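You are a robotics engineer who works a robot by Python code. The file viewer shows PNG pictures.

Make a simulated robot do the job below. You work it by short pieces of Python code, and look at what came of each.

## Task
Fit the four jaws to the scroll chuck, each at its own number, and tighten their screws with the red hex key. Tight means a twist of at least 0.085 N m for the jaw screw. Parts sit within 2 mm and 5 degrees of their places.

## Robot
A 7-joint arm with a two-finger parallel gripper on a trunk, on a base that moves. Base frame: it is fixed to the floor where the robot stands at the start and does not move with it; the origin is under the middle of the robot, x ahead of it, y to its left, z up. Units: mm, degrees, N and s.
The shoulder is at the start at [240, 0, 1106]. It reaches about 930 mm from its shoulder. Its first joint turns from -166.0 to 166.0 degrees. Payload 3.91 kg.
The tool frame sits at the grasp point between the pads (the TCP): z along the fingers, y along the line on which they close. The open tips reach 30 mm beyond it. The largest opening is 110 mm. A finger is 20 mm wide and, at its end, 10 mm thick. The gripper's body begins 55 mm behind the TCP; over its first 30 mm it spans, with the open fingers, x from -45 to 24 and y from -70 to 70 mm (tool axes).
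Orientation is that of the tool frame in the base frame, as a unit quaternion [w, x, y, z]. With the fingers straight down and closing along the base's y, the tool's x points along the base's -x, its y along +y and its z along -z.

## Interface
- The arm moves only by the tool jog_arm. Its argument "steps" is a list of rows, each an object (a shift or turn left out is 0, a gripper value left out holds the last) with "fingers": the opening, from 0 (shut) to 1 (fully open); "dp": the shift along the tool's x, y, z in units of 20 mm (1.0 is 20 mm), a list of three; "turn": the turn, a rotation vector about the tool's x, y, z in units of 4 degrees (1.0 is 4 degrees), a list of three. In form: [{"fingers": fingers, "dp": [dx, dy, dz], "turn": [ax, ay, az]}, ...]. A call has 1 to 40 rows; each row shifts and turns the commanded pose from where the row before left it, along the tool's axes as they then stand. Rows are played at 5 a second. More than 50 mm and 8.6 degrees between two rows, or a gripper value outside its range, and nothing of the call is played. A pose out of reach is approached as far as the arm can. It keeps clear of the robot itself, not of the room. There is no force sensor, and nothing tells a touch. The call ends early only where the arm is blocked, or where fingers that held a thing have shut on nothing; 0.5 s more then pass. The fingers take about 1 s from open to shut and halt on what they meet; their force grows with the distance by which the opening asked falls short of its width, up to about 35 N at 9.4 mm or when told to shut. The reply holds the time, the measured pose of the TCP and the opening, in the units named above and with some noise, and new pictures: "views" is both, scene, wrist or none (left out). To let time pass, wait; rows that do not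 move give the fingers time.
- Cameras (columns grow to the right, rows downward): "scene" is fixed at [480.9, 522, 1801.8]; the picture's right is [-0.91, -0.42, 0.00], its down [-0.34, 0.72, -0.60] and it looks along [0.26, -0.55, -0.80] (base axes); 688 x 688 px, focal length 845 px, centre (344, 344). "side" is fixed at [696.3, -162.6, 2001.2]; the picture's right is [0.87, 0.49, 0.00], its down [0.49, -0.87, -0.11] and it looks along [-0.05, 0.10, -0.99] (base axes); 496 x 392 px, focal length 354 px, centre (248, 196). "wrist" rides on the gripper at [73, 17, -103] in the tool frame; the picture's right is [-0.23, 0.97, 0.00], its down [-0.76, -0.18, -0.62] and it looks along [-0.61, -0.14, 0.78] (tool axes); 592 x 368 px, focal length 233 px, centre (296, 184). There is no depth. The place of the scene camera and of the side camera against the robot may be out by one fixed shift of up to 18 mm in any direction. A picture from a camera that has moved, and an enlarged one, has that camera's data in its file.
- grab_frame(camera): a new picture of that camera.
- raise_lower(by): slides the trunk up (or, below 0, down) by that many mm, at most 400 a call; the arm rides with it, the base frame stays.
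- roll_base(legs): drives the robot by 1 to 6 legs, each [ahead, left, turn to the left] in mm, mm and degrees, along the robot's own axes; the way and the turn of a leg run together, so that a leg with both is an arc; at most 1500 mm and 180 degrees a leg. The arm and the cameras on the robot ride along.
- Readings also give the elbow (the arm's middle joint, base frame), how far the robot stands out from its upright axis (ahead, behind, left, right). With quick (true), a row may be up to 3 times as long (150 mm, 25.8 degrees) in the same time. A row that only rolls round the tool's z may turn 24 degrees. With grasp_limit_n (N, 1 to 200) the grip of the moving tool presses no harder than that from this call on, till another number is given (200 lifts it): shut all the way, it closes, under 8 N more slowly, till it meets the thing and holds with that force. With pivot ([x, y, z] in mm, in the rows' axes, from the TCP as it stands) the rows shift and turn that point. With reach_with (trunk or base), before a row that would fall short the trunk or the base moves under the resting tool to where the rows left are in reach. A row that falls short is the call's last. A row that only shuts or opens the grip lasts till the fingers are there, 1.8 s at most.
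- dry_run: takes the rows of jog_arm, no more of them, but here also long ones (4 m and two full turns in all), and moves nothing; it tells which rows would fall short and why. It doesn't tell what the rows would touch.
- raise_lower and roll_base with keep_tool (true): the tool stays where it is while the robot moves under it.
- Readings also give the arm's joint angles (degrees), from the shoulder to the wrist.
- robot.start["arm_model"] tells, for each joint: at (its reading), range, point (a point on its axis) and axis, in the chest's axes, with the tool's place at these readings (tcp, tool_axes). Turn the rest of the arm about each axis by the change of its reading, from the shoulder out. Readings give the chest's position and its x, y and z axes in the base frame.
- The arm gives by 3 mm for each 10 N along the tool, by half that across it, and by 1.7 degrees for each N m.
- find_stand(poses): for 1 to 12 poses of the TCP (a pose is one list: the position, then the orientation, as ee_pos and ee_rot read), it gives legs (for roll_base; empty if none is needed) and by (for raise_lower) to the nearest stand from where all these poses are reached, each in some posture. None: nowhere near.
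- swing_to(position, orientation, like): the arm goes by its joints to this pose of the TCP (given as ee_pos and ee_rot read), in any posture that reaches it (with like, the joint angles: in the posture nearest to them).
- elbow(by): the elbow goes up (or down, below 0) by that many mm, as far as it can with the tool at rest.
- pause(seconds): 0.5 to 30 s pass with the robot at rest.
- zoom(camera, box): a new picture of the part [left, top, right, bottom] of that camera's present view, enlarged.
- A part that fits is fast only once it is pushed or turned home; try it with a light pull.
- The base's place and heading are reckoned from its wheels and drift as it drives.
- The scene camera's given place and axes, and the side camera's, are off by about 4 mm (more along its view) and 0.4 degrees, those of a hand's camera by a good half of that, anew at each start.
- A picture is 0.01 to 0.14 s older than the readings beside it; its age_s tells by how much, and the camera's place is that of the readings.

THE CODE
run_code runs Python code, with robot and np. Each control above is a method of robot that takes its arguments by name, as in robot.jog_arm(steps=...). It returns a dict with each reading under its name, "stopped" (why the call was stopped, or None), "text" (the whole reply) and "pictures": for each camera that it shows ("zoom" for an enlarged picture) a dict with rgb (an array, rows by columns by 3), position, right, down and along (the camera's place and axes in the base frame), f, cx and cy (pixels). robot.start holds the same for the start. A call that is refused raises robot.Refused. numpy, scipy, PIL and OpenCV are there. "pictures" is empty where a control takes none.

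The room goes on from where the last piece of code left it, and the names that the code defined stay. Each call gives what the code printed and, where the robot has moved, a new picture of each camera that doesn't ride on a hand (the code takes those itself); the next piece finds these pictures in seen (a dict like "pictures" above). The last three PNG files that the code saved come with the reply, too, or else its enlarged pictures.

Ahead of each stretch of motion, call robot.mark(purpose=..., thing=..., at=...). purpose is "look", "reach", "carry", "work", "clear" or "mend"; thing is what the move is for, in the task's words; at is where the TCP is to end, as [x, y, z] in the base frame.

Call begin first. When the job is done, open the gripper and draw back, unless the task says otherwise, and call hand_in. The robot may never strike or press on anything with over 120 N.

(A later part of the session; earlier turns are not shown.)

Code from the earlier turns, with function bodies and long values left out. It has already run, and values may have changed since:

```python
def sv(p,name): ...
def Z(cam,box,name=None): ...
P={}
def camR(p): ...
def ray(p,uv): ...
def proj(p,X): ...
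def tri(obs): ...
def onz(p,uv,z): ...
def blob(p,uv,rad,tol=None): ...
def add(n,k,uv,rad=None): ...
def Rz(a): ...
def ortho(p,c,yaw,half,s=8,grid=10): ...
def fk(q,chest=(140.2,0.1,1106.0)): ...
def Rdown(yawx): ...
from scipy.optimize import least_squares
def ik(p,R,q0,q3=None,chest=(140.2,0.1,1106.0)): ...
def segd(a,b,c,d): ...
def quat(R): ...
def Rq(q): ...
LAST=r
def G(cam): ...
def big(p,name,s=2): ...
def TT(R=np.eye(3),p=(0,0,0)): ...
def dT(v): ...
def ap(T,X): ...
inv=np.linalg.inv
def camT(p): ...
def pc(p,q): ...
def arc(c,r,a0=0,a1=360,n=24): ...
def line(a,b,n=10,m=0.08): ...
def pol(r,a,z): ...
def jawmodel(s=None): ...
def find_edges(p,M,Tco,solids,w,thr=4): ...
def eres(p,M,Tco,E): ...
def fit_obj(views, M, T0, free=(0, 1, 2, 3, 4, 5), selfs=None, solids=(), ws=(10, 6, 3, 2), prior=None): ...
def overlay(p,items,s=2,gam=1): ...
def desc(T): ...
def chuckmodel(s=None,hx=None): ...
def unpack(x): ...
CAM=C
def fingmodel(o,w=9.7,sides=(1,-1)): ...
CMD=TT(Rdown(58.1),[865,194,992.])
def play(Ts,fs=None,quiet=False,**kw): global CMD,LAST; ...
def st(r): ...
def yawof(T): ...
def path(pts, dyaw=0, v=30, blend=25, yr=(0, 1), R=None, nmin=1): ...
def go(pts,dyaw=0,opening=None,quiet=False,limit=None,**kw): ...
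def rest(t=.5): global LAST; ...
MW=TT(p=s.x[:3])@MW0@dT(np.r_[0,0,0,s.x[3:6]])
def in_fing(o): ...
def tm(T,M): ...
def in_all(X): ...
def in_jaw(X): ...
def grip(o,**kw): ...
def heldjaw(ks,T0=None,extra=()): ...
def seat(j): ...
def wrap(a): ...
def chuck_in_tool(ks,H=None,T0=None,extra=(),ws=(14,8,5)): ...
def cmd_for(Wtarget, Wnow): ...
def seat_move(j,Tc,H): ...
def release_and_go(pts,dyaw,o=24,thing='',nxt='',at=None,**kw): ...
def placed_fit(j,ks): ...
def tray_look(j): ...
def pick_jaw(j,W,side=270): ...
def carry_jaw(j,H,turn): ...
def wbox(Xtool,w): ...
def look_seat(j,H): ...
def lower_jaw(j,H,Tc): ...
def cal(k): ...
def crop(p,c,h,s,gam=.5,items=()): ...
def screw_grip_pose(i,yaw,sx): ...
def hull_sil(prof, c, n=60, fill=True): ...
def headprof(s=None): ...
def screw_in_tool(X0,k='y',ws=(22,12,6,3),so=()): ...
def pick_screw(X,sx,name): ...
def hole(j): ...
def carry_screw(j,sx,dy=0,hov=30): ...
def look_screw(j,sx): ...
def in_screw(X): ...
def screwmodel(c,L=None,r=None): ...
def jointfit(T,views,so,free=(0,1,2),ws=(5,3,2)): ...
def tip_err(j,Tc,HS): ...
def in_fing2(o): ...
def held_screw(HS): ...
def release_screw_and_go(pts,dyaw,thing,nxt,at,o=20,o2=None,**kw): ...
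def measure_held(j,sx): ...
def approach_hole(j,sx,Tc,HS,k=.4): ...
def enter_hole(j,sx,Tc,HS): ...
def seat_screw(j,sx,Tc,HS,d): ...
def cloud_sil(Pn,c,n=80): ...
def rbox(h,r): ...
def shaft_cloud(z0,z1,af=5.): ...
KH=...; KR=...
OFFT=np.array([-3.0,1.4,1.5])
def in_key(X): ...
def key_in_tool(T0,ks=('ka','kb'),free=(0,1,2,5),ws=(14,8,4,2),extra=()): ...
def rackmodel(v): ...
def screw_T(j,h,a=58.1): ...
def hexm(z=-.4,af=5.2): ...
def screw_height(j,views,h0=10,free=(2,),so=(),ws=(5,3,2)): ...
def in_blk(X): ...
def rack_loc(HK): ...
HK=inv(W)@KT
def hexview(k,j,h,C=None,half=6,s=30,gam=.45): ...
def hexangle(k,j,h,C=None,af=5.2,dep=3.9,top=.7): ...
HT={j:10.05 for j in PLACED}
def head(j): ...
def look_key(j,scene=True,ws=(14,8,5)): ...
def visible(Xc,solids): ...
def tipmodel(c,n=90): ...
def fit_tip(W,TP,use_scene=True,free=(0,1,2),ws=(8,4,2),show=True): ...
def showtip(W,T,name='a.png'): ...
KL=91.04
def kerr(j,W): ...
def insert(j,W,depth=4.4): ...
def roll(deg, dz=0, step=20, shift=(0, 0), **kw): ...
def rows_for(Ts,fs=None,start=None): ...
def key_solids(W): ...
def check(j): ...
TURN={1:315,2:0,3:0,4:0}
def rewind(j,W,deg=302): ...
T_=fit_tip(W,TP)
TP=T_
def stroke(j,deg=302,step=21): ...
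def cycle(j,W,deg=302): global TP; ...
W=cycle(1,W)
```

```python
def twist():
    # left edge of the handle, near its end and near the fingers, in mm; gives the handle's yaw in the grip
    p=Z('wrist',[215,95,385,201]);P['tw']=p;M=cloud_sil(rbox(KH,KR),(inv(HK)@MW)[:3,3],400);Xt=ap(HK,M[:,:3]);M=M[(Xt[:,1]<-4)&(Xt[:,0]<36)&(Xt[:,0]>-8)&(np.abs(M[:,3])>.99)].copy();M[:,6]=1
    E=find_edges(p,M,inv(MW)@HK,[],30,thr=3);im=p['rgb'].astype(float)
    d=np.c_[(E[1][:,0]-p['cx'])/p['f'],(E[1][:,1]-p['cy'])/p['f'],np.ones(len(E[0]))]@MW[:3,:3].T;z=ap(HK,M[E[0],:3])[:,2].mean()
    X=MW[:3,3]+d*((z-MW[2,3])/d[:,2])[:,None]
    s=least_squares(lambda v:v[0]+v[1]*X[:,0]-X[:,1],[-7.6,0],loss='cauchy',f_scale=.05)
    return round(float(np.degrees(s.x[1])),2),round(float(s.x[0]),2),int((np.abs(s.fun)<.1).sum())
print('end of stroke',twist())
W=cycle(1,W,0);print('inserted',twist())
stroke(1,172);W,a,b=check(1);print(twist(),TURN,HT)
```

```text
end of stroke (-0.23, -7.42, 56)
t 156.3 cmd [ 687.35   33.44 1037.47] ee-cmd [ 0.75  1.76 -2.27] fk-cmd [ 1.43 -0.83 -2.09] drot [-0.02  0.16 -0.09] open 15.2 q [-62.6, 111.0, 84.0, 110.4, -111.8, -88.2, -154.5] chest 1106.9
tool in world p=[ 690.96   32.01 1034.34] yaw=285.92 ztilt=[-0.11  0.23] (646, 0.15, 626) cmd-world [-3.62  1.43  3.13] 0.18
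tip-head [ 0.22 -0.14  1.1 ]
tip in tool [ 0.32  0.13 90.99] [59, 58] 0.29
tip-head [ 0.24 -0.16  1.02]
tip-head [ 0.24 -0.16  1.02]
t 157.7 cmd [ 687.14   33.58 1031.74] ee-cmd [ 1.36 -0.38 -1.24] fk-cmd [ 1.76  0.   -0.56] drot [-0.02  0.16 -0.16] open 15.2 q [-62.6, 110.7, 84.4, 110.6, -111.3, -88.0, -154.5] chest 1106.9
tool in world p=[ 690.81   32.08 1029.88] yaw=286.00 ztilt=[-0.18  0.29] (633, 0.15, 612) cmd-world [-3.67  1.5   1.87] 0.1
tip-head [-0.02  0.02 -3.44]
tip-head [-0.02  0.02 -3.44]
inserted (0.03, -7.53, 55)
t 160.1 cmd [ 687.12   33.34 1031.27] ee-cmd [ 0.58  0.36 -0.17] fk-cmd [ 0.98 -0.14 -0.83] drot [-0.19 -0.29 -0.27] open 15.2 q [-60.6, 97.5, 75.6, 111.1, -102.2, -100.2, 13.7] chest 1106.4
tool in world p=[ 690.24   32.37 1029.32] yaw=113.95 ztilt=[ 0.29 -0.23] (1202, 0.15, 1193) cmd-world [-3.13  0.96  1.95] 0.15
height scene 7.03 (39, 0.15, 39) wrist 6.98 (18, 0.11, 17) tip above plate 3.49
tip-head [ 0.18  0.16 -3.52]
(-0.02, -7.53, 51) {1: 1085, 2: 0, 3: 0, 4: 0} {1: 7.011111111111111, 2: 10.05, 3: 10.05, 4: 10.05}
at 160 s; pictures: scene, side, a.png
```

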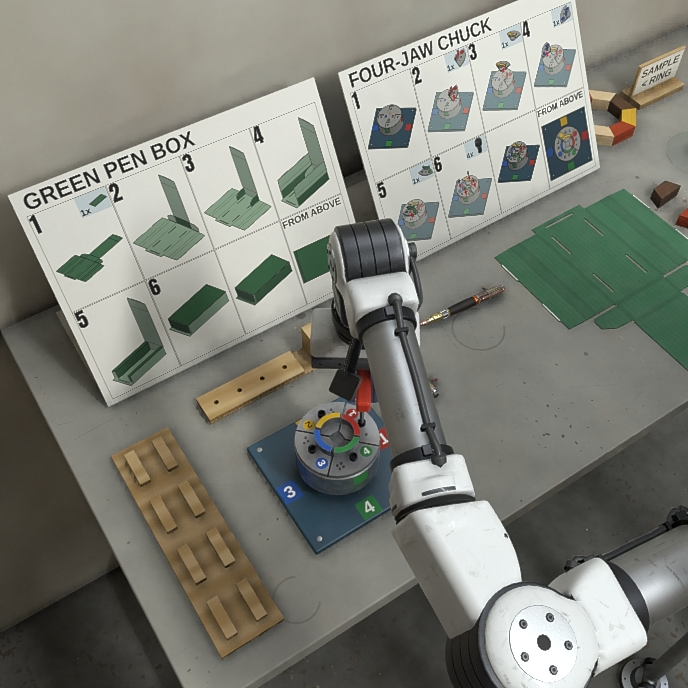

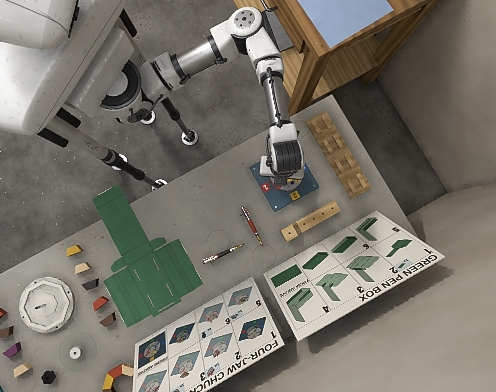

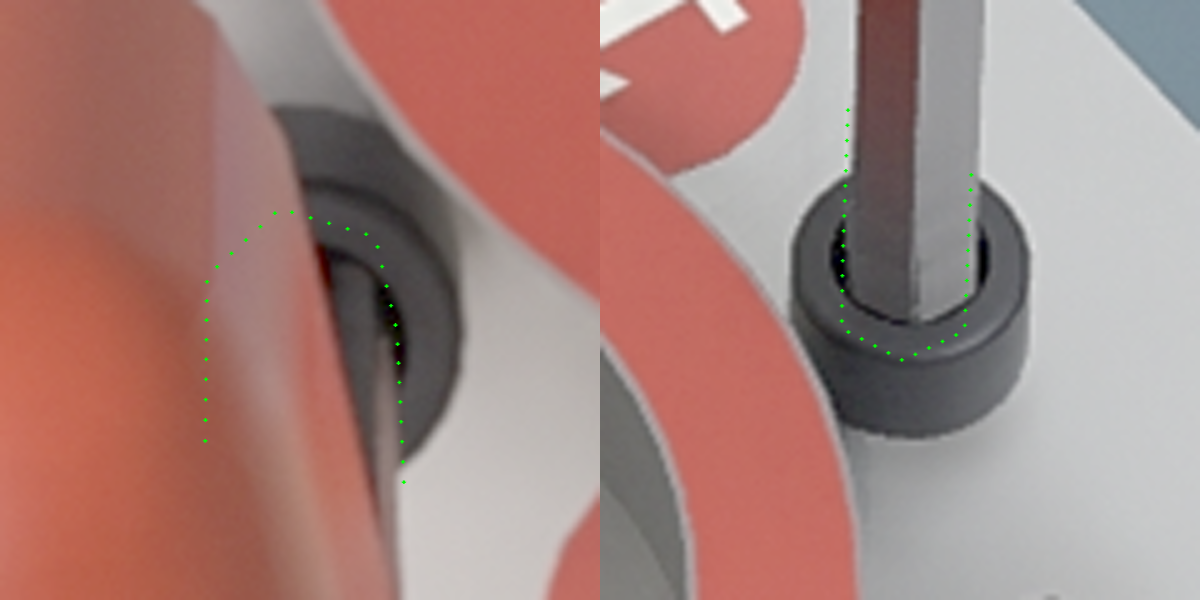

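```python
def step(j,deg,dz=0.,n=1):
    T=CMD.copy();play([TT(Rz(-deg*k/n)@T[:3,:3],T[:3,3]+[0,0,(-deg/360+dz)*k/n]) for k in range(1,n+1)],quiet=True);TURN[j]+=deg;HT[j]-=deg/360
    tw=twist();lag=wrap(yawof(TT(Rq(LAST['ee_rot'])))-yawof(CMD));print('turn',TURN[j],'h',round(HT[j],2),'twist',tw,'open',LAST['opening'],'lag',round(lag,2),'q7',LAST['joint angles'][6]);return tw[0]
for i in range(9):
    tw=step(1,15,-.25 if i<3 else 0)
    if tw<-.55 or LAST['opening']>15.45: break
W,a,b=check(1)
```

```text
turn 1100 h 6.97 twist (0.02, -7.57, 52) open 15.2 lag -0.18 q7 29.2
turn 1115 h 6.93 twist (0.0, -7.56, 51) open 15.2 lag -0.59 q7 44.3
turn 1130 h 6.89 twist (0.08, -7.6, 52) open 15.2 lag -0.13 q7 59.0
turn 1145 h 6.84 twist (0.01, -7.56, 52) open 15.2 lag -0.35 q7 73.9
turn 1160 h 6.8 twist (0.05, -7.56, 50) open 15.2 lag -0.46 q7 89.5
turn 1175 h 6.76 twist (0.11, -7.58, 46) open 15.2 lag -0.2 q7 103.9
turn 1190 h 6.72 twist (0.03, -7.55, 47) open 15.2 lag -0.61 q7 119.1
turn 1205 h 6.68 twist (0.05, -7.55, 50) open 15.2 lag -0.29 q7 134.2
turn 1220 h 6.64 twist (-0.13, -7.49, 58) open 15.2 lag -0.19 q7 149.0
tool in world p=[ 690.39   32.71 1028.87] yaw=338.96 ztilt=[-0.14 -0.24] (1006, 0.12, 995) cmd-world [-3.27  0.62  1.27] 0.14
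height scene 6.68 (38, 0.14, 38) wrist 6.72 (24, 0.11, 24) tip above plate 3.04
tip-head [-0.09 -0.09 -3.6 ]
at 166 s; pictures: scene, side, a.png
```

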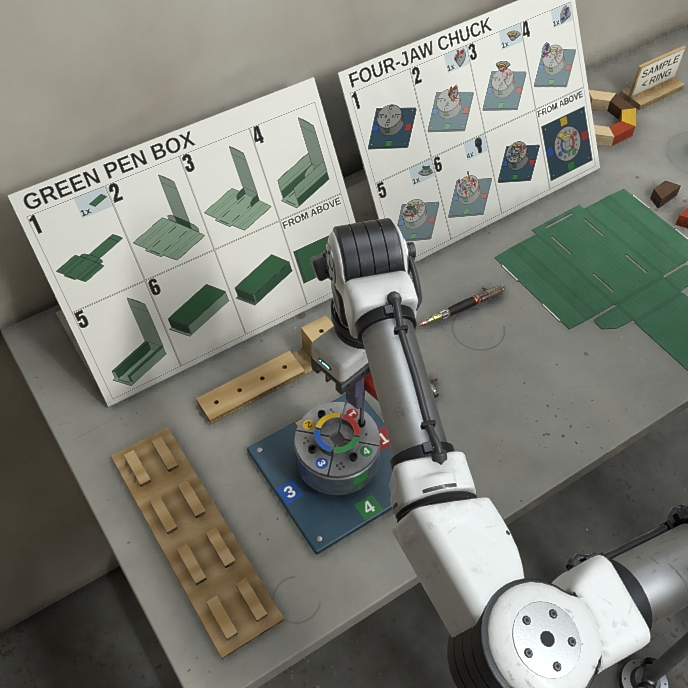

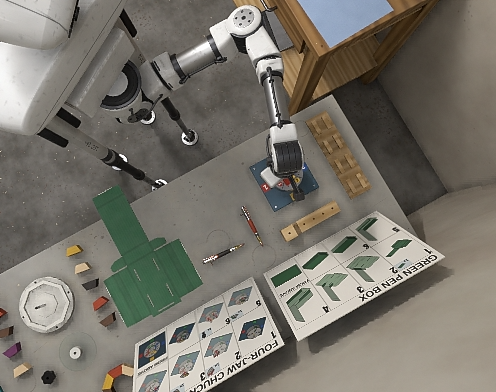

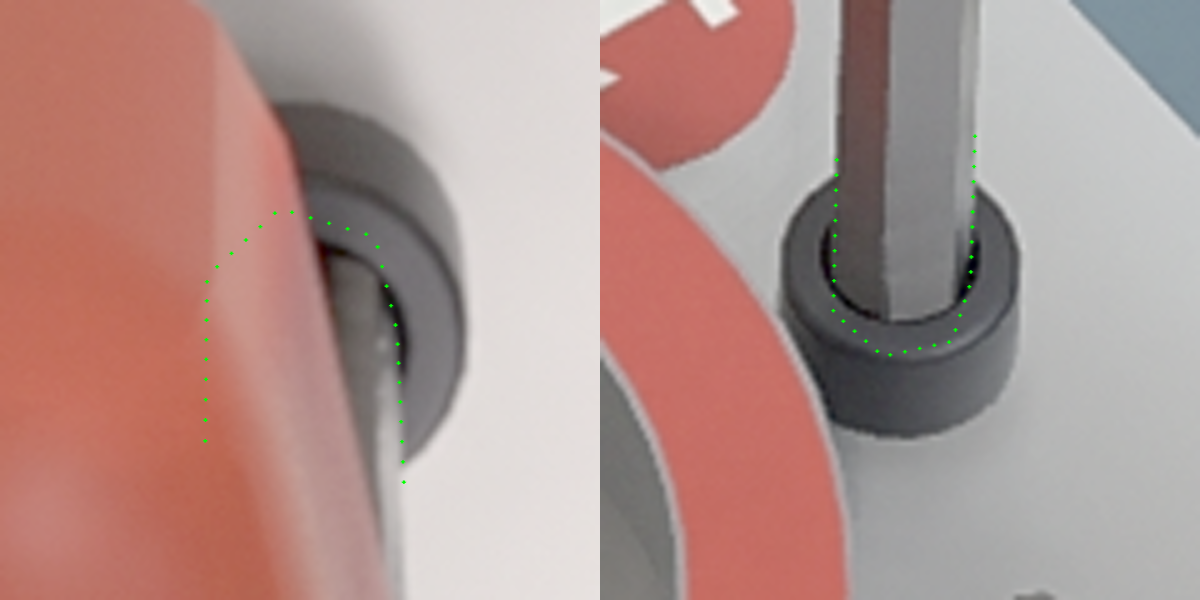

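```python
OFFT=np.array([-3.4,1.2,2.0])
W=cycle(1,W,0);print('inserted',twist());TURN[1]-=2
for i in range(10):
    tw=step(1,15,-.3 if i<2 else 0)
    if tw<-.55 or LAST['opening']>15.45: break
W,a,b=check(1)
```

```text
t 169.7 cmd [ 687.16   33.57 1037.12] ee-cmd [ 0.14 -0.47 -2.12] fk-cmd [ 0.69 -0.22 -1.64] drot [ 0.    0.   -0.23] open 15.2 q [-62.5, 108.9, 82.3, 110.5, -110.3, -90.3, -150.2] chest 1105.2
tool in world p=[ 690.5    32.29 1034.72] yaw=281.02 ztilt=[-0.06  0.21] (641, 0.16, 616) cmd-world [-3.34  1.28  2.4 ] 0.08
tip-head [-0.16  0.1   2.25]
tip in tool [ 0.4   0.09 91.01] [69, 59] 0.2
tip-head [-0.11  0.03  2.23]
tip-head [-0.11  0.03  2.23]
t 170.8 cmd [ 687.26   33.55 1030.19] ee-cmd [-0.16 -0.45 -0.49] fk-cmd [ 0.4  -0.51 -1.1 ] drot [ 0.16  0.02 -0.39] open 15.2 q [-62.4, 108.4, 82.9, 110.8, -109.7, -89.9, -150.3] chest 1105.3
tool in world p=[ 690.6    32.27 1028.63] yaw=280.90 ztilt=[-0.05  0.22] (602, 0.16, 576) cmd-world [-3.34  1.28  1.56] 0.2
tip-head [-0.01  0.02 -3.85]
tip-head [-0.01  0.02 -3.85]
inserted (0.02, -7.52, 55)
turn 1233 h 6.59 twist (0.0, -7.52, 40) open 15.2 lag -0.07 q7 -136.2
turn 1248 h 6.55 twist (-0.08, -7.5, 55) open 15.2 lag -0.22 q7 -121.6
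turn 1263 h 6.51 twist (-0.01, -7.54, 51) open 15.2 lag -0.41 q7 -106.5
turn 1278 h 6.47 twist (-0.38, -7.4, 47) open 15.2 lag -0.24 q7 -92.2
turn 1293 h 6.43 twist (-0.23, -7.46, 60) open 15.2 lag -0.33 q7 -77.5
turn 1308 h 6.39 twist (-0.27, -7.42, 59) open 15.2 lag -0.32 q7 -62.8
turn 1323 h 6.34 twist (-0.31, -7.39, 62) open 15.2 lag -0.34 q7 -48.4
turn 1338 h 6.3 twist (-0.31, -7.4, 61) open 15.2 lag -0.44 q7 -33.0
turn 1353 h 6.26 twist (-0.09, -7.49, 52) open 15.2 lag -0.43 q7 -18.2
turn 1368 h 6.22 twist (-0.04, -7.54, 52) open 15.2 lag -0.49 q7 -2.6
tool in world p=[ 690.15   32.54 1028.4 ] yaw=130.81 ztilt=[ 0.41 -0.41] (1151, 0.15, 1140) cmd-world [-2.9   1.01  0.78] 0.29
height scene 6.26 (36, 0.16, 36) wrist 6.22 (25, 0.13, 25) tip above plate 2.55
tip-head [ 0.1   0.07 -3.67]
at 177 s; pictures: scene, side, a.png
```

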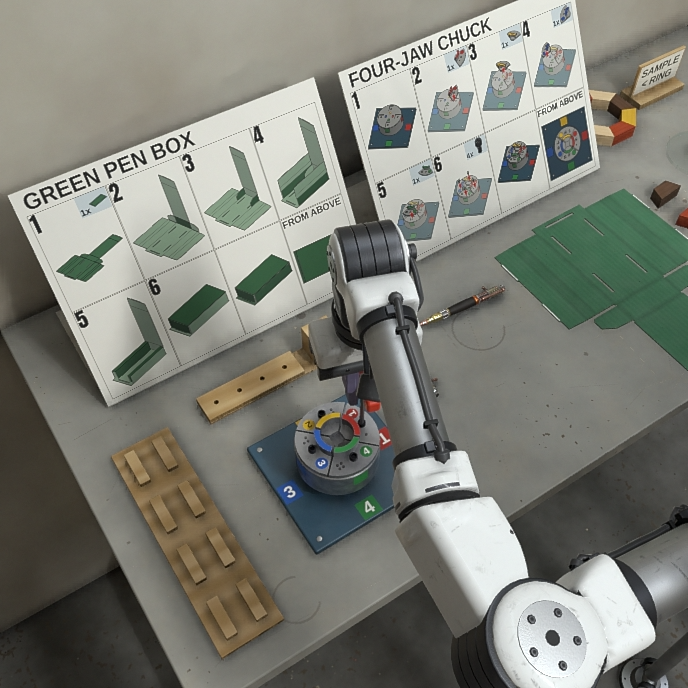

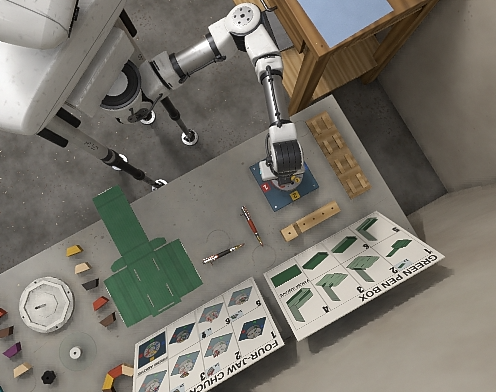

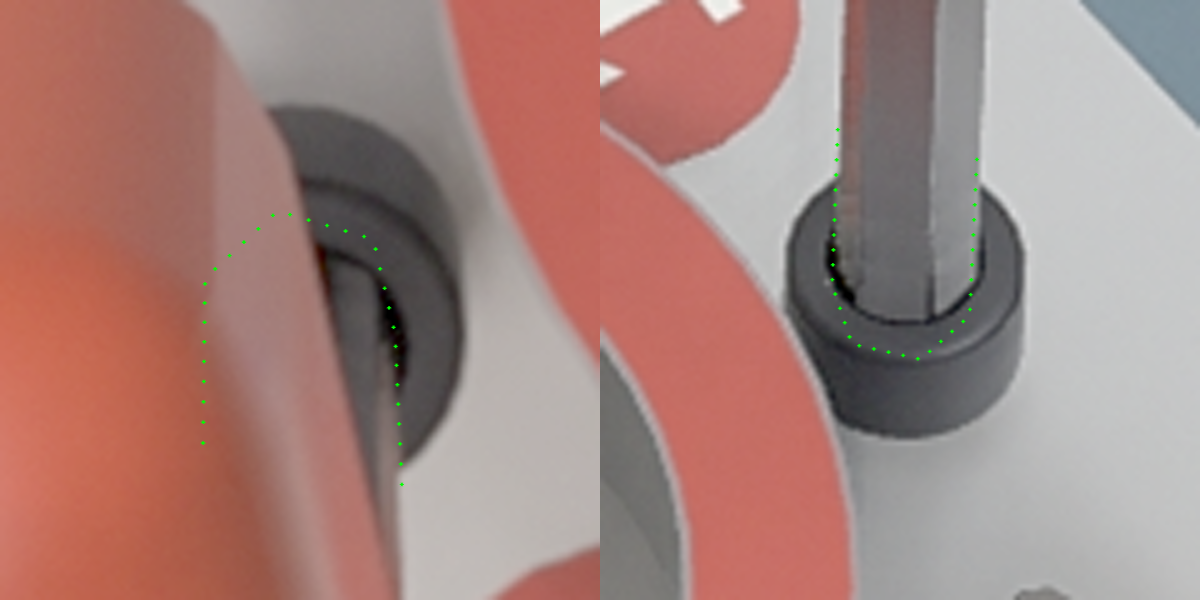

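```python
_tw=twist
def twist():
    a,b,n=_tw();return round(float(np.degrees((b+np.radians(a)*24+7.54)/24)),2),a,b,n
for i in range(11):
    tw=step(1,15 if i<3 else 10)
    if tw<-.4 or LAST['opening']>15.45: break
W,a,b=check(1)
```

```text
turn 1383 h 6.18 twist (-0.06, -0.01, -7.56, 51) open 15.2 lag -0.52 q7 12.2
turn 1398 h 6.14 twist (-0.09, 0.03, -7.59, 51) open 15.2 lag -0.71 q7 27.5
turn 1413 h 6.09 twist (-0.1, 0.0, -7.58, 52) open 15.2 lag -0.72 q7 42.3
turn 1423 h 6.07 twist (-0.07, 0.07, -7.6, 51) open 15.2 lag -0.48 q7 52.4
turn 1433 h 6.04 twist (-0.08, 0.09, -7.61, 51) open 15.2 lag -0.18 q7 62.0
turn 1443 h 6.01 twist (-0.08, 0.06, -7.6, 52) open 15.2 lag -0.15 q7 71.9
turn 1453 h 5.98 twist (-0.1, -0.03, -7.57, 52) open 15.2 lag -0.31 q7 82.1
turn 1463 h 5.96 twist (-0.19, -0.14, -7.56, 49) open 15.2 lag 0.01 q7 91.9
turn 1473 h 5.93 twist (-0.53, -0.46, -7.57, 47) open 15.2 lag 0.25 q7 101.5
tool in world p=[ 690.65   32.56 1027.96] yaw=26.49 ztilt=[-0.1  -0.36] (1076, 0.22, 1062) cmd-world [-3.4   0.99  0.92] -0.39
height scene 6.14 (37, 0.16, 37) wrist 6.08 (24, 0.07, 24) tip above plate 2.11
tip-head [ 0.39 -0.1  -3.82]
at 182 s; pictures: scene, side, a.png
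```

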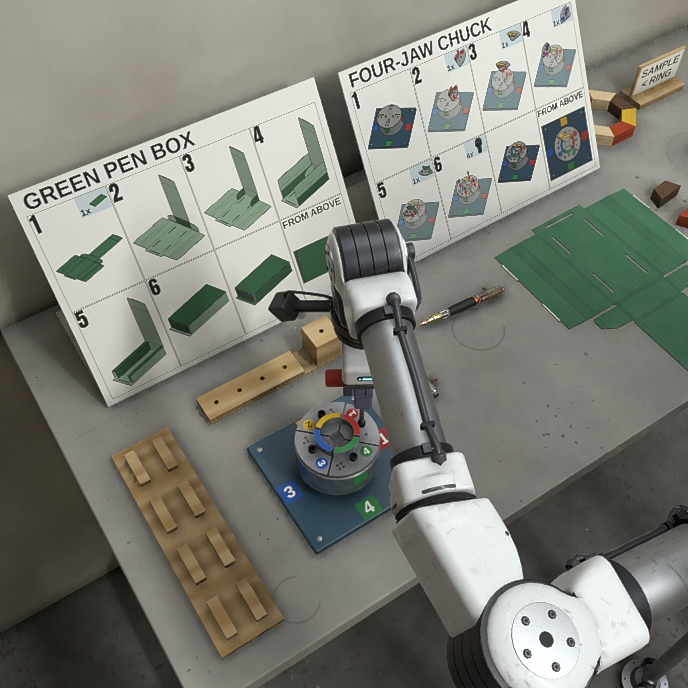

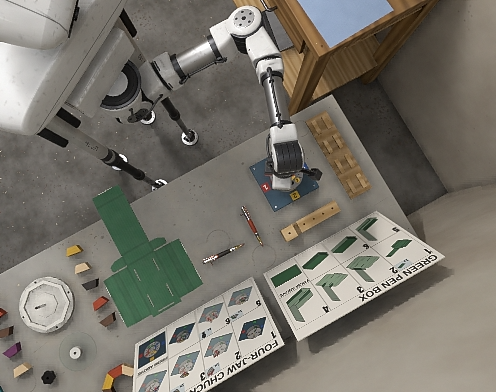

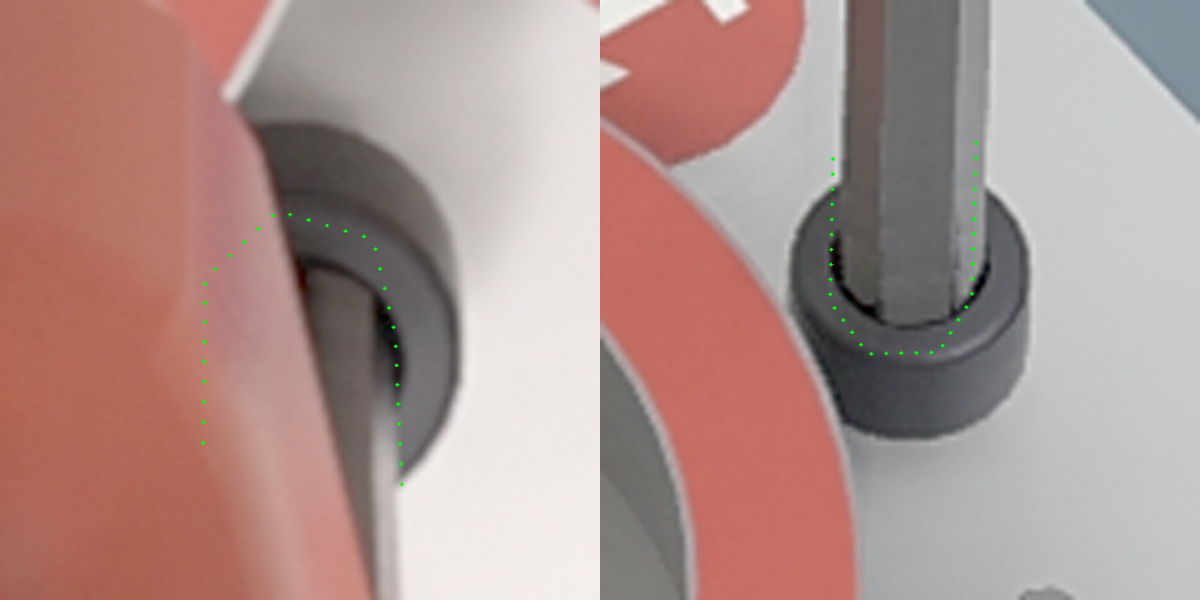

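```python
HT[1]=6.1
tw=step(1,3);W,a,b=check(1);print(twist())
print(desc(inv(seat(1))@placed_fit(1,('s8',))))
```

```text
turn 1476 h 6.09 twist (-0.7, -0.65, -7.56, 48) open 15.2 lag 0.08 q7 104.6
tool in world p=[ 690.7    32.5  1027.97] yaw=23.35 ztilt=[-0.11 -0.34] (1063, 0.21, 1053) cmd-world [-3.44  1.05  0.9 ] -0.25
height scene 6.15 (37, 0.09, 37) wrist 6.06 (24, 0.1, 24) tip above plate 2.12
tip-head [ 0.42 -0.15 -3.97]
(-0.67, -0.62, -7.56, 47)
placed 1 p=[-0.32  0.03  0.  ] yaw=359.96 ztilt=[0. 0.] hole [34.68  0.    0.  ] (155, 0.15, 151)
p=[-0.32  0.03  0.  ] yaw=359.96 ztilt=[0. 0.]
at 183 s; pictures: scene, side, a.png
```

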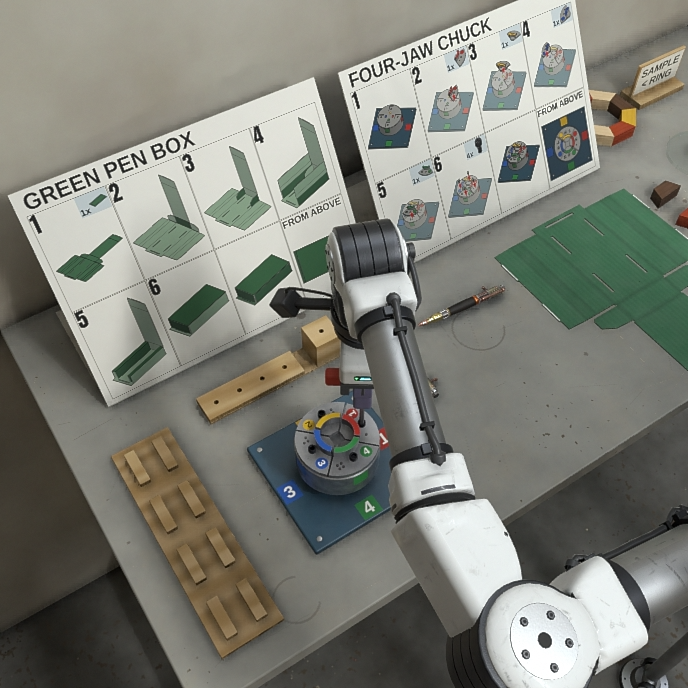

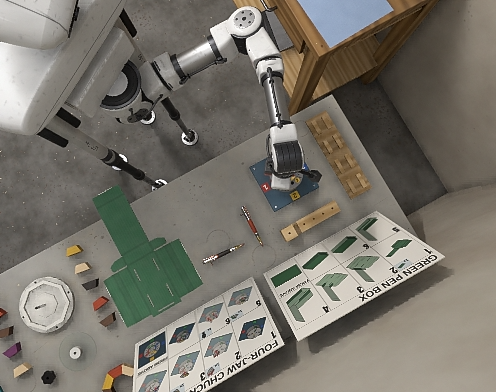

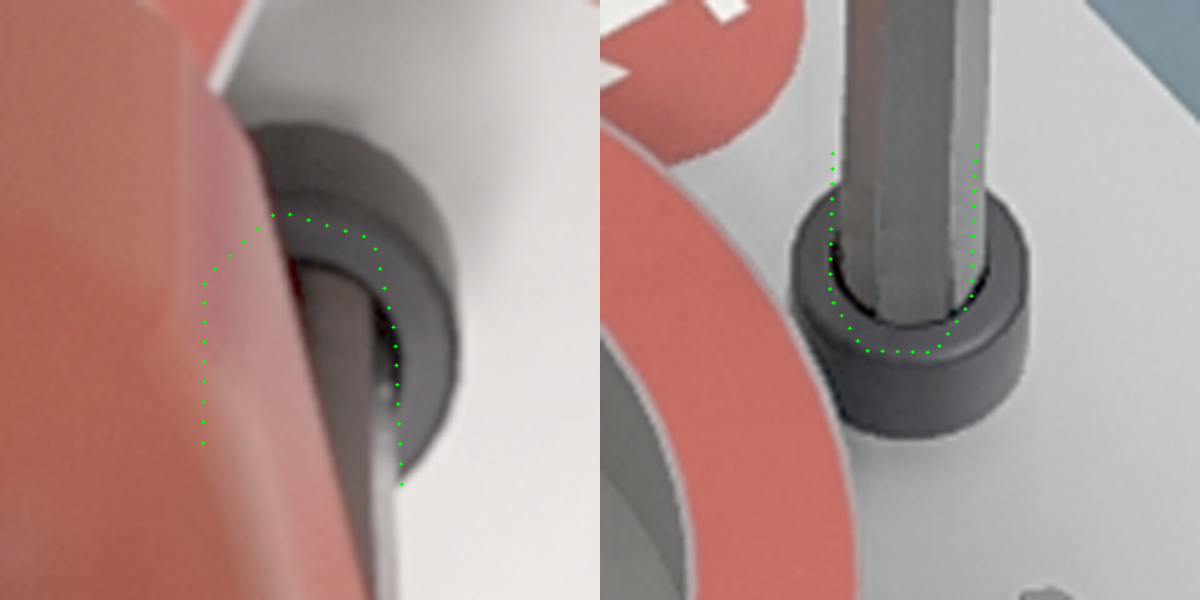

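```python
tw=step(1,5);W,a,b=check(1);print(twist())
```

```text
turn 1481 h 6.08 twist (-0.93, -0.83, -7.58, 46) open 15.2 lag 0.43 q7 109.1
tool in world p=[ 690.74   32.47 1027.98] yaw=18.68 ztilt=[-0.15 -0.33] (1051, 0.2, 1043) cmd-world [-3.49  1.08  0.88] -0.58
height scene 6.14 (37, 0.15, 37) wrist 6.08 (23, 0.11, 23) tip above plate 2.13
tip-head [ 0.41 -0.2  -3.95]
(-0.94, -0.87, -7.57, 47)
at 183 s; pictures: scene, side, a.png
```

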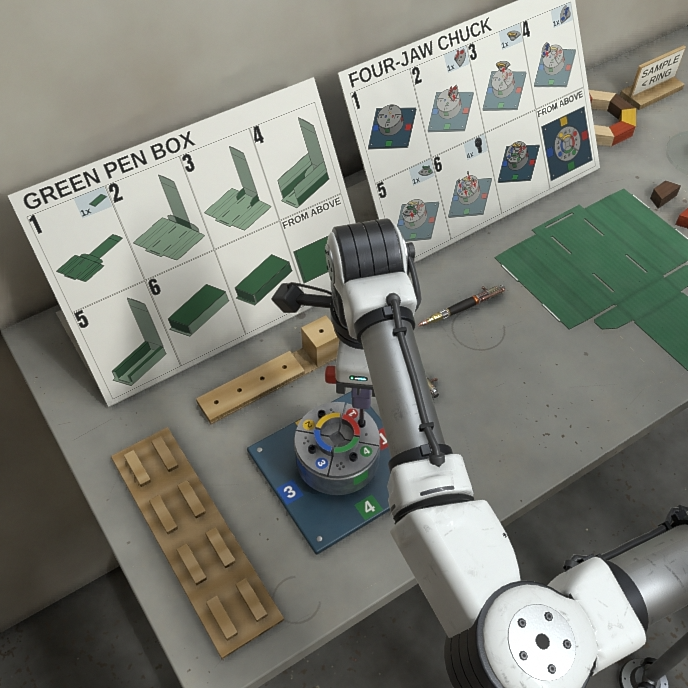

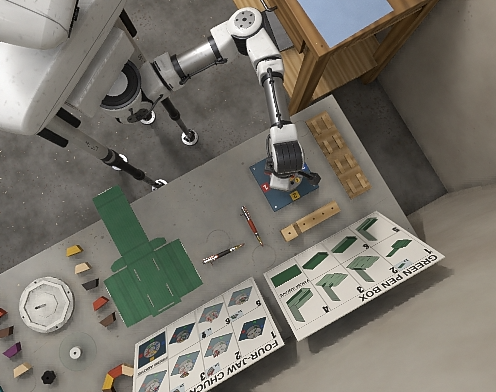

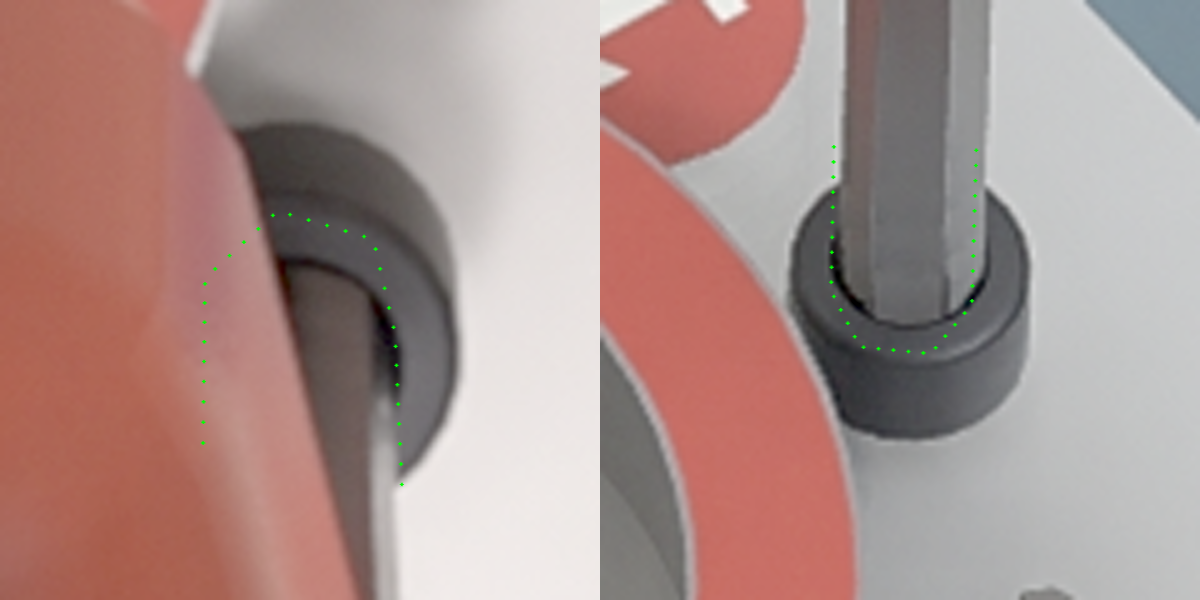

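```python
YAW=lambda:(yawof(CMD)+45)%360-45
def to_screw(j,yaw,hov=6):
    global CMD
    T=CMD.copy();pe=head(j)+[0,0,KL]+OFFT-Rdown(yaw)@np.r_[TP[:2,3],0];zt=seat(j)[2,3]+23+KL+OFFT[2]
    robot.mark(purpose='carry',thing='red hex key',at=list(pe-[0,0,3.7]))
    pre=[TT(Rz(2.5)@T[:3,:3],T[:3,3]+[0,0,1]),TT(Rz(3.)@T[:3,:3],T[:3,3]+[0,0,4]),TT(Rz(3.5)@T[:3,:3],T[:3,3]+[0,0,9])]
    dy=yaw-YAW()-3.5;CMD=pre[-1].copy();n=int(np.ceil(dy/21))+1
    Ts=path([np.r_[T[:2,3],zt],np.r_[pe[:2],zt],pe+[0,0,hov]],0,v=100,blend=8,nmin=n);CMD=T
    w=np.ones(n);w[0]=.7;w[-1]=.4;a=np.cumsum(w)/w.sum()*dy
    Ts=pre+[TT(Rz(x)@A[:3,:3],A[:3,3]) for x,A in zip(a,Ts)]
    t=robot.dry_run(steps=rows_for(Ts))['text'];assert 'every row' in t,t
    play(Ts);W,M=look_key(j);kerr(j,W);return W
W=to_screw(2,286.5);T_=fit_tip(W,TP);print(twist())
print('screw1',screw_height(1,[(P['s8'],CAM['s'])],6.1),hexangle('s8',1,6.1,dep=3.7));sv(P['s8'],'b.png')
```

```text
Traceback (most recent call last):
  File "code76", line 13, in <module>
    W=to_screw(2,286.5);T_=fit_tip(W,TP);print(twist())
  File "code76", line 12, in to_screw
    play(Ts);W,M=look_key(j);kerr(j,W);return W
    ~~~~^^^^
  File "code17", line 12, in play
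    rows=rows_for(Ts,fs);r=robot.jog_arm(steps=rows,**kw);LAST=r;CMD=Ts[-1].copy()
                           ~~~~~~~~~~~~~^^^^^^^^^^^^^^^^^
Refused: row 4 steps farther than a row can; nothing moved
at 183 s; pictures: scene, side
```

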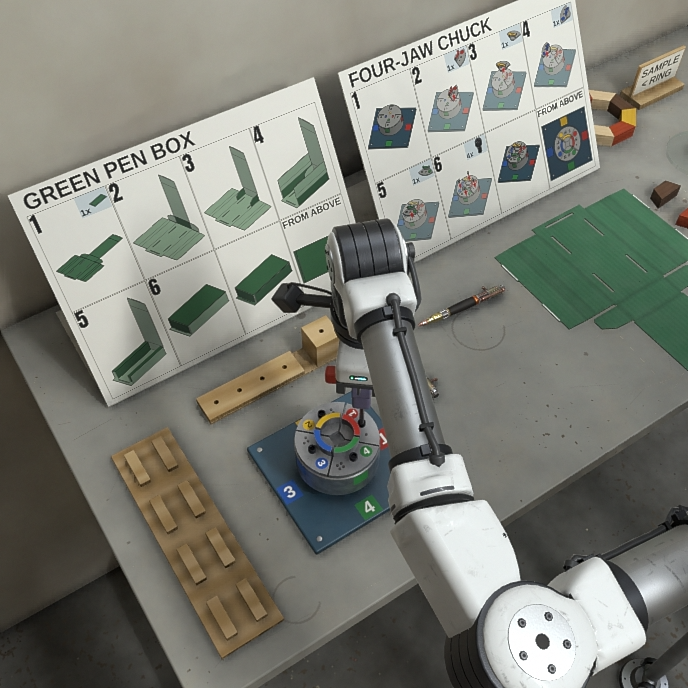

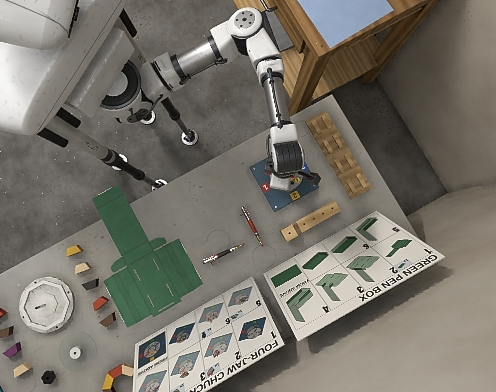

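```python
def to_screw(j,yaw,hov=6):
    global CMD
    T=CMD.copy();pe=head(j)+[0,0,KL]+OFFT-Rdown(yaw)@np.r_[TP[:2,3],0];zt=seat(j)[2,3]+23+KL+OFFT[2]
    robot.mark(purpose='carry',thing='red hex key',at=list(pe-[0,0,3.7]))
    pre=[TT(Rz(2.5)@T[:3,:3],T[:3,3]+[0,0,1]),TT(Rz(3.)@T[:3,:3],T[:3,3]+[0,0,4]),TT(Rz(3.5)@T[:3,:3],T[:3,3]+[0,0,8.5])]
    dy=yaw-YAW()-3.5;CMD=pre[-1].copy();n=int(np.ceil(dy/8.5+.7))
    Ts=path([np.r_[T[:2,3],zt],np.r_[pe[:2],zt],pe+[0,0,hov]],0,v=100,blend=8,nmin=n);CMD=T
    w=np.ones(n);w[0]=.7;w[-1]=.6;a=np.cumsum(w)/w.sum()*dy
    Ts=pre+[TT(Rz(x)@A[:3,:3],A[:3,3]) for x,A in zip(a,Ts)]
    t=robot.dry_run(steps=rows_for(Ts))['text'];assert 'every row' in t,t
    play(Ts);W,M=look_key(j);kerr(j,W);return W
W=to_screw(2,286.5,4);T_=fit_tip(W,TP);print(twist())
print('screw1',screw_height(1,[(P['s8'],CAM['s'])],6.1),hexangle('s8',1,6.1,dep=3.7));sv(P['s8'],'b.png')
```

```text
t 190.6 cmd [ 735.22   45.03 1041.93] ee-cmd [ 0.58  0.27 -2.23] fk-cmd [ 0.1   1.15 -1.89] drot [ 0.16  0.02 -0.49] open 15.2 q [-57.8, 110.4, 86.2, 99.9, -110.7, -90.1, -148.8] chest 1104.4
tool in world p=[ 738.39   44.53 1039.58] yaw=286.10 ztilt=[0.03 0.19] (888, 0.14, 883) cmd-world [-3.17  0.5   2.36] 0.4
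tip-head [-0.18  0.99  3.68]
tip in tool [ 0.07 -0.12 91.  ] [69, 60] 0.34
(-0.34, -0.41, -7.51, 54)
screw1 (array([34.95,  0.  ,  6.13]), (50, 0.11, 50)) (np.float64(28.0), 851, 395)
at 191 s; pictures: scene, side, a.png, b.png
```

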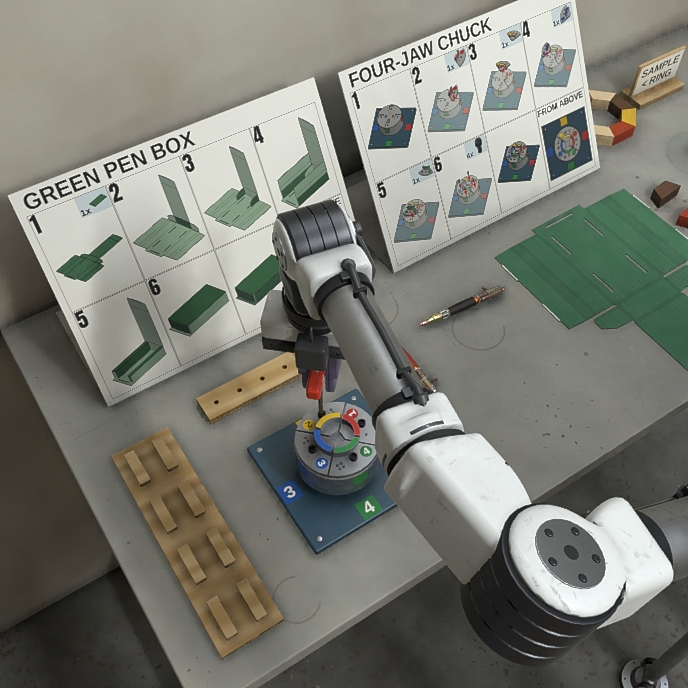

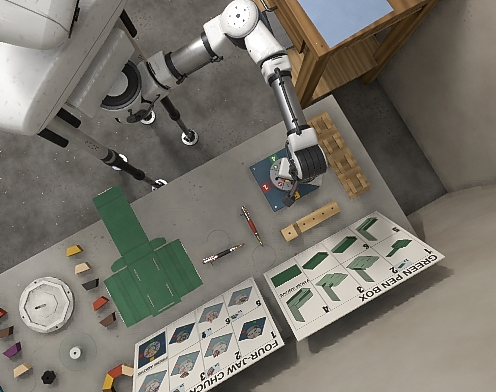

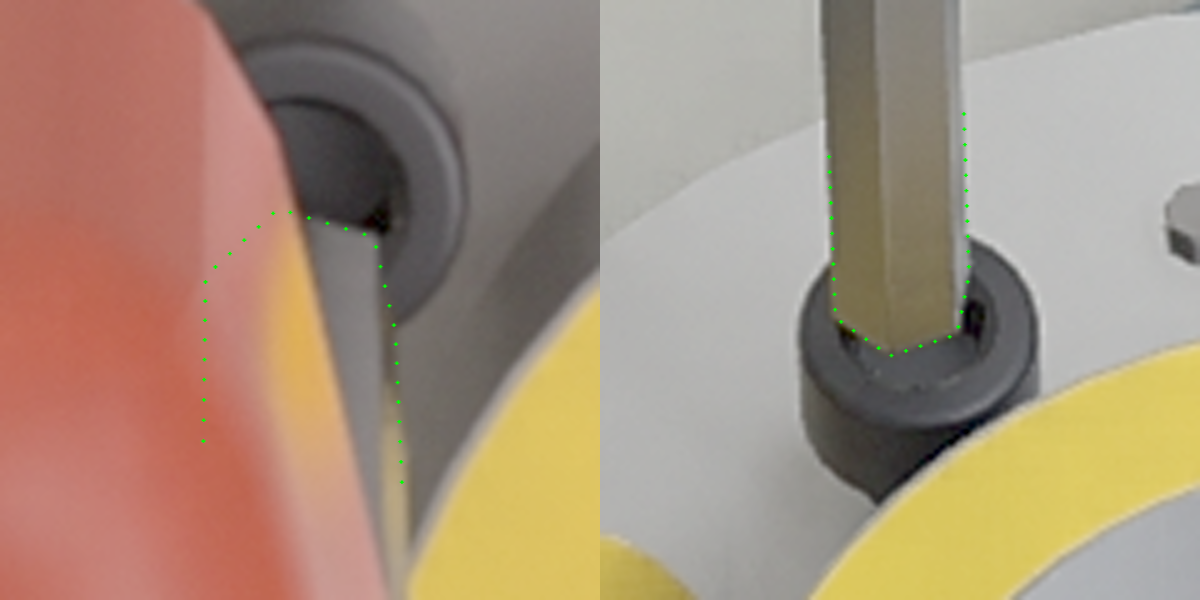

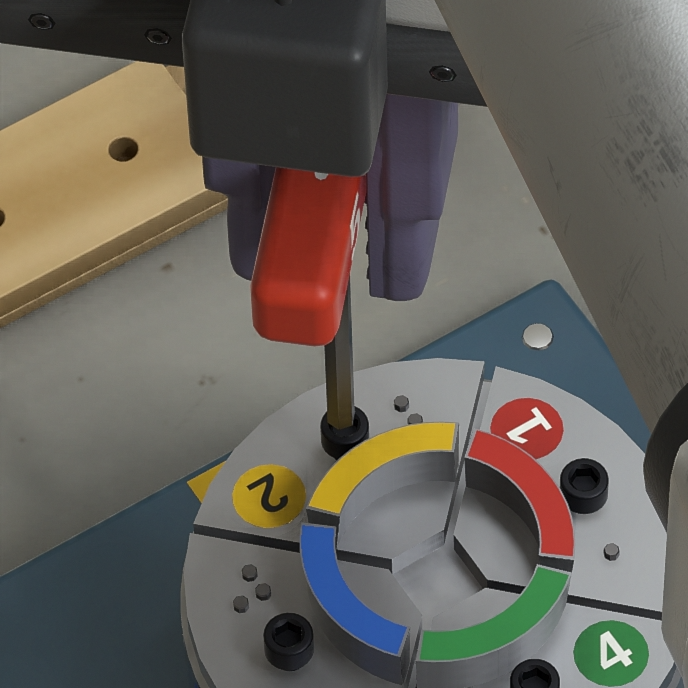

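```python
TP=T_
def first_insert(j,W):
    d=kerr(j,W)
    if np.linalg.norm(d[:2])>.7:
        go([CMD[:3,3]-[.8*d[0],.8*d[1],d[2]-1.8]],v=1.5);W,M=look_key(j)
    W=insert(j,W,4.7);assert kerr(j,W)[2]<-3.0
    robot.mark(purpose='work',thing=f'jaw screw {j}',at=list(CMD[:3,3]));return W
W=first_insert(2,W)
stroke(2,306);W,a,b=check(2);assert abs(a-HT[2])<.25
W=cycle(2,W);print(TURN,HT,twist())
```

```text
tip-head [-0.07  1.37  3.68]
t 191.2 cmd [ 735.27   43.94 1040.05] ee-cmd [-0.37 -0.14 -1.85] fk-cmd [-0.22  0.18 -1.53] drot [ 0.16  0.02 -0.49] open 15.2 q [-57.6, 110.3, 86.3, 100.1, -110.5, -90.0, -149.1] chest 1104.5
tool in world p=[ 737.96   42.85 1038.31] yaw=286.11 ztilt=[0.04 0.2 ] (867, 0.14, 855) cmd-world [-2.68  1.09  1.74] 0.39
tip-head [-0.49 -0.29  2.42]
t 192.5 cmd [ 735.69   44.18 1032.93] ee-cmd [ 0.31 -0.18 -0.13] fk-cmd [-0.24  0.41 -0.72] drot [ 0.23  0.12 -0.49] open 15.2 q [-57.5, 109.8, 86.8, 100.3, -109.9, -89.7, -149.3] chest 1104.5
tool in world p=[ 738.74   42.83 1032.21] yaw=286.14 ztilt=[-0.01  0.29] (830, 0.13, 825) cmd-world [-3.05  1.35  0.72] 0.36
tip-head [ 0.22 -0.16 -3.68]
tip-head [ 0.22 -0.16 -3.68]
t 196.1 cmd [ 735.79   44.15 1032.08] ee-cmd [ 1.01 -1.15 -0.48] fk-cmd [ 0.63  1.55 -1.18] drot [-0.15  0.49 -0.42] open 15.2 q [-55.7, 98.2, 77.7, 100.0, -100.7, -101.0, 153.8] chest 1105.0
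tool in world p=[ 739.01   43.27 1030.81] yaw=340.45 ztilt=[-0.72 -0.01] (467, 0.21, 467) cmd-world [-3.22  0.88  1.28] 0.05
height scene 9.23 (31, 0.15, 31) wrist 9.18 (21, 0.11, 20) tip above plate 4.97
tip-head [-0.67 -0.08 -4.24]
t 199.9 cmd [ 735.69   44.19 1039.69] ee-cmd [-0.29  0.41 -2.59] fk-cmd [-0.2   1.46 -1.78] drot [ 0.    0.   -0.16] open 15.2 q [-57.7, 109.6, 86.1, 100.2, -110.0, -90.1, -145.6] chest 1106.5
tool in world p=[ 738.47   42.9  1036.79] yaw=282.27 ztilt=[ 0.08 -0.02] (890, 0.13, 883) cmd-world [-2.78  1.29  2.89] 0.23
tip-head [ 0.09 -0.61  1.74]
tip in tool [ 0.19 -0.28 91.01] [67, 62] 0.21
tip-head [ 0.27 -0.69  1.73]
tip-head [ 0.27 -0.69  1.73]
t 201.2 cmd [ 735.46   44.77 1033.25] ee-cmd [-0.96 -0.07 -1.25] fk-cmd [-0.36  0.64 -0.7 ] drot [ 0.    0.   -0.32] open 15.2 q [-57.6, 109.2, 86.5, 100.5, -109.5, -89.9, -145.6] chest 1106.5
tool in world p=[ 738.31   43.34 1031.21] yaw=282.24 ztilt=[0.03 0.13] (851, 0.13, 846) cmd-world [-2.84  1.43  2.04] 0.26
tip-head [ 0.02  0.01 -3.85]
tip-head [ 0.02  0.01 -3.85]
t 204.8 cmd [ 735.68   44.68 1032.42] ee-cmd [-0.18 -0.58 -2.12] fk-cmd [ 0.36  1.1  -0.3 ] drot [-0.09  0.13 -0.54] open 15.2 q [-56.0, 98.1, 77.6, 100.2, -100.6, -100.7, 153.9] chest 1106.3
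tool in world p=[ 739.04   43.67 1030.05] yaw=340.06 ztilt=[-0.43 -0.06] (465, 0.21, 465) cmd-world [-3.36  1.01  2.37] 0.44
height scene 8.37 (28, 0.16, 28) wrist 8.37 (24, 0.13, 23) tip above plate 4.19
tip-head [-0.01  0.36 -4.18]
{1: 1481, 2: 604, 3: 0, 4: 0} {1: 6.077777777777777, 2: 8.372222222222222, 3: 10.05, 4: 10.05} (-0.05, 0.05, -7.58, 52)
at 205 s; pictures: scene, side, a.png
```

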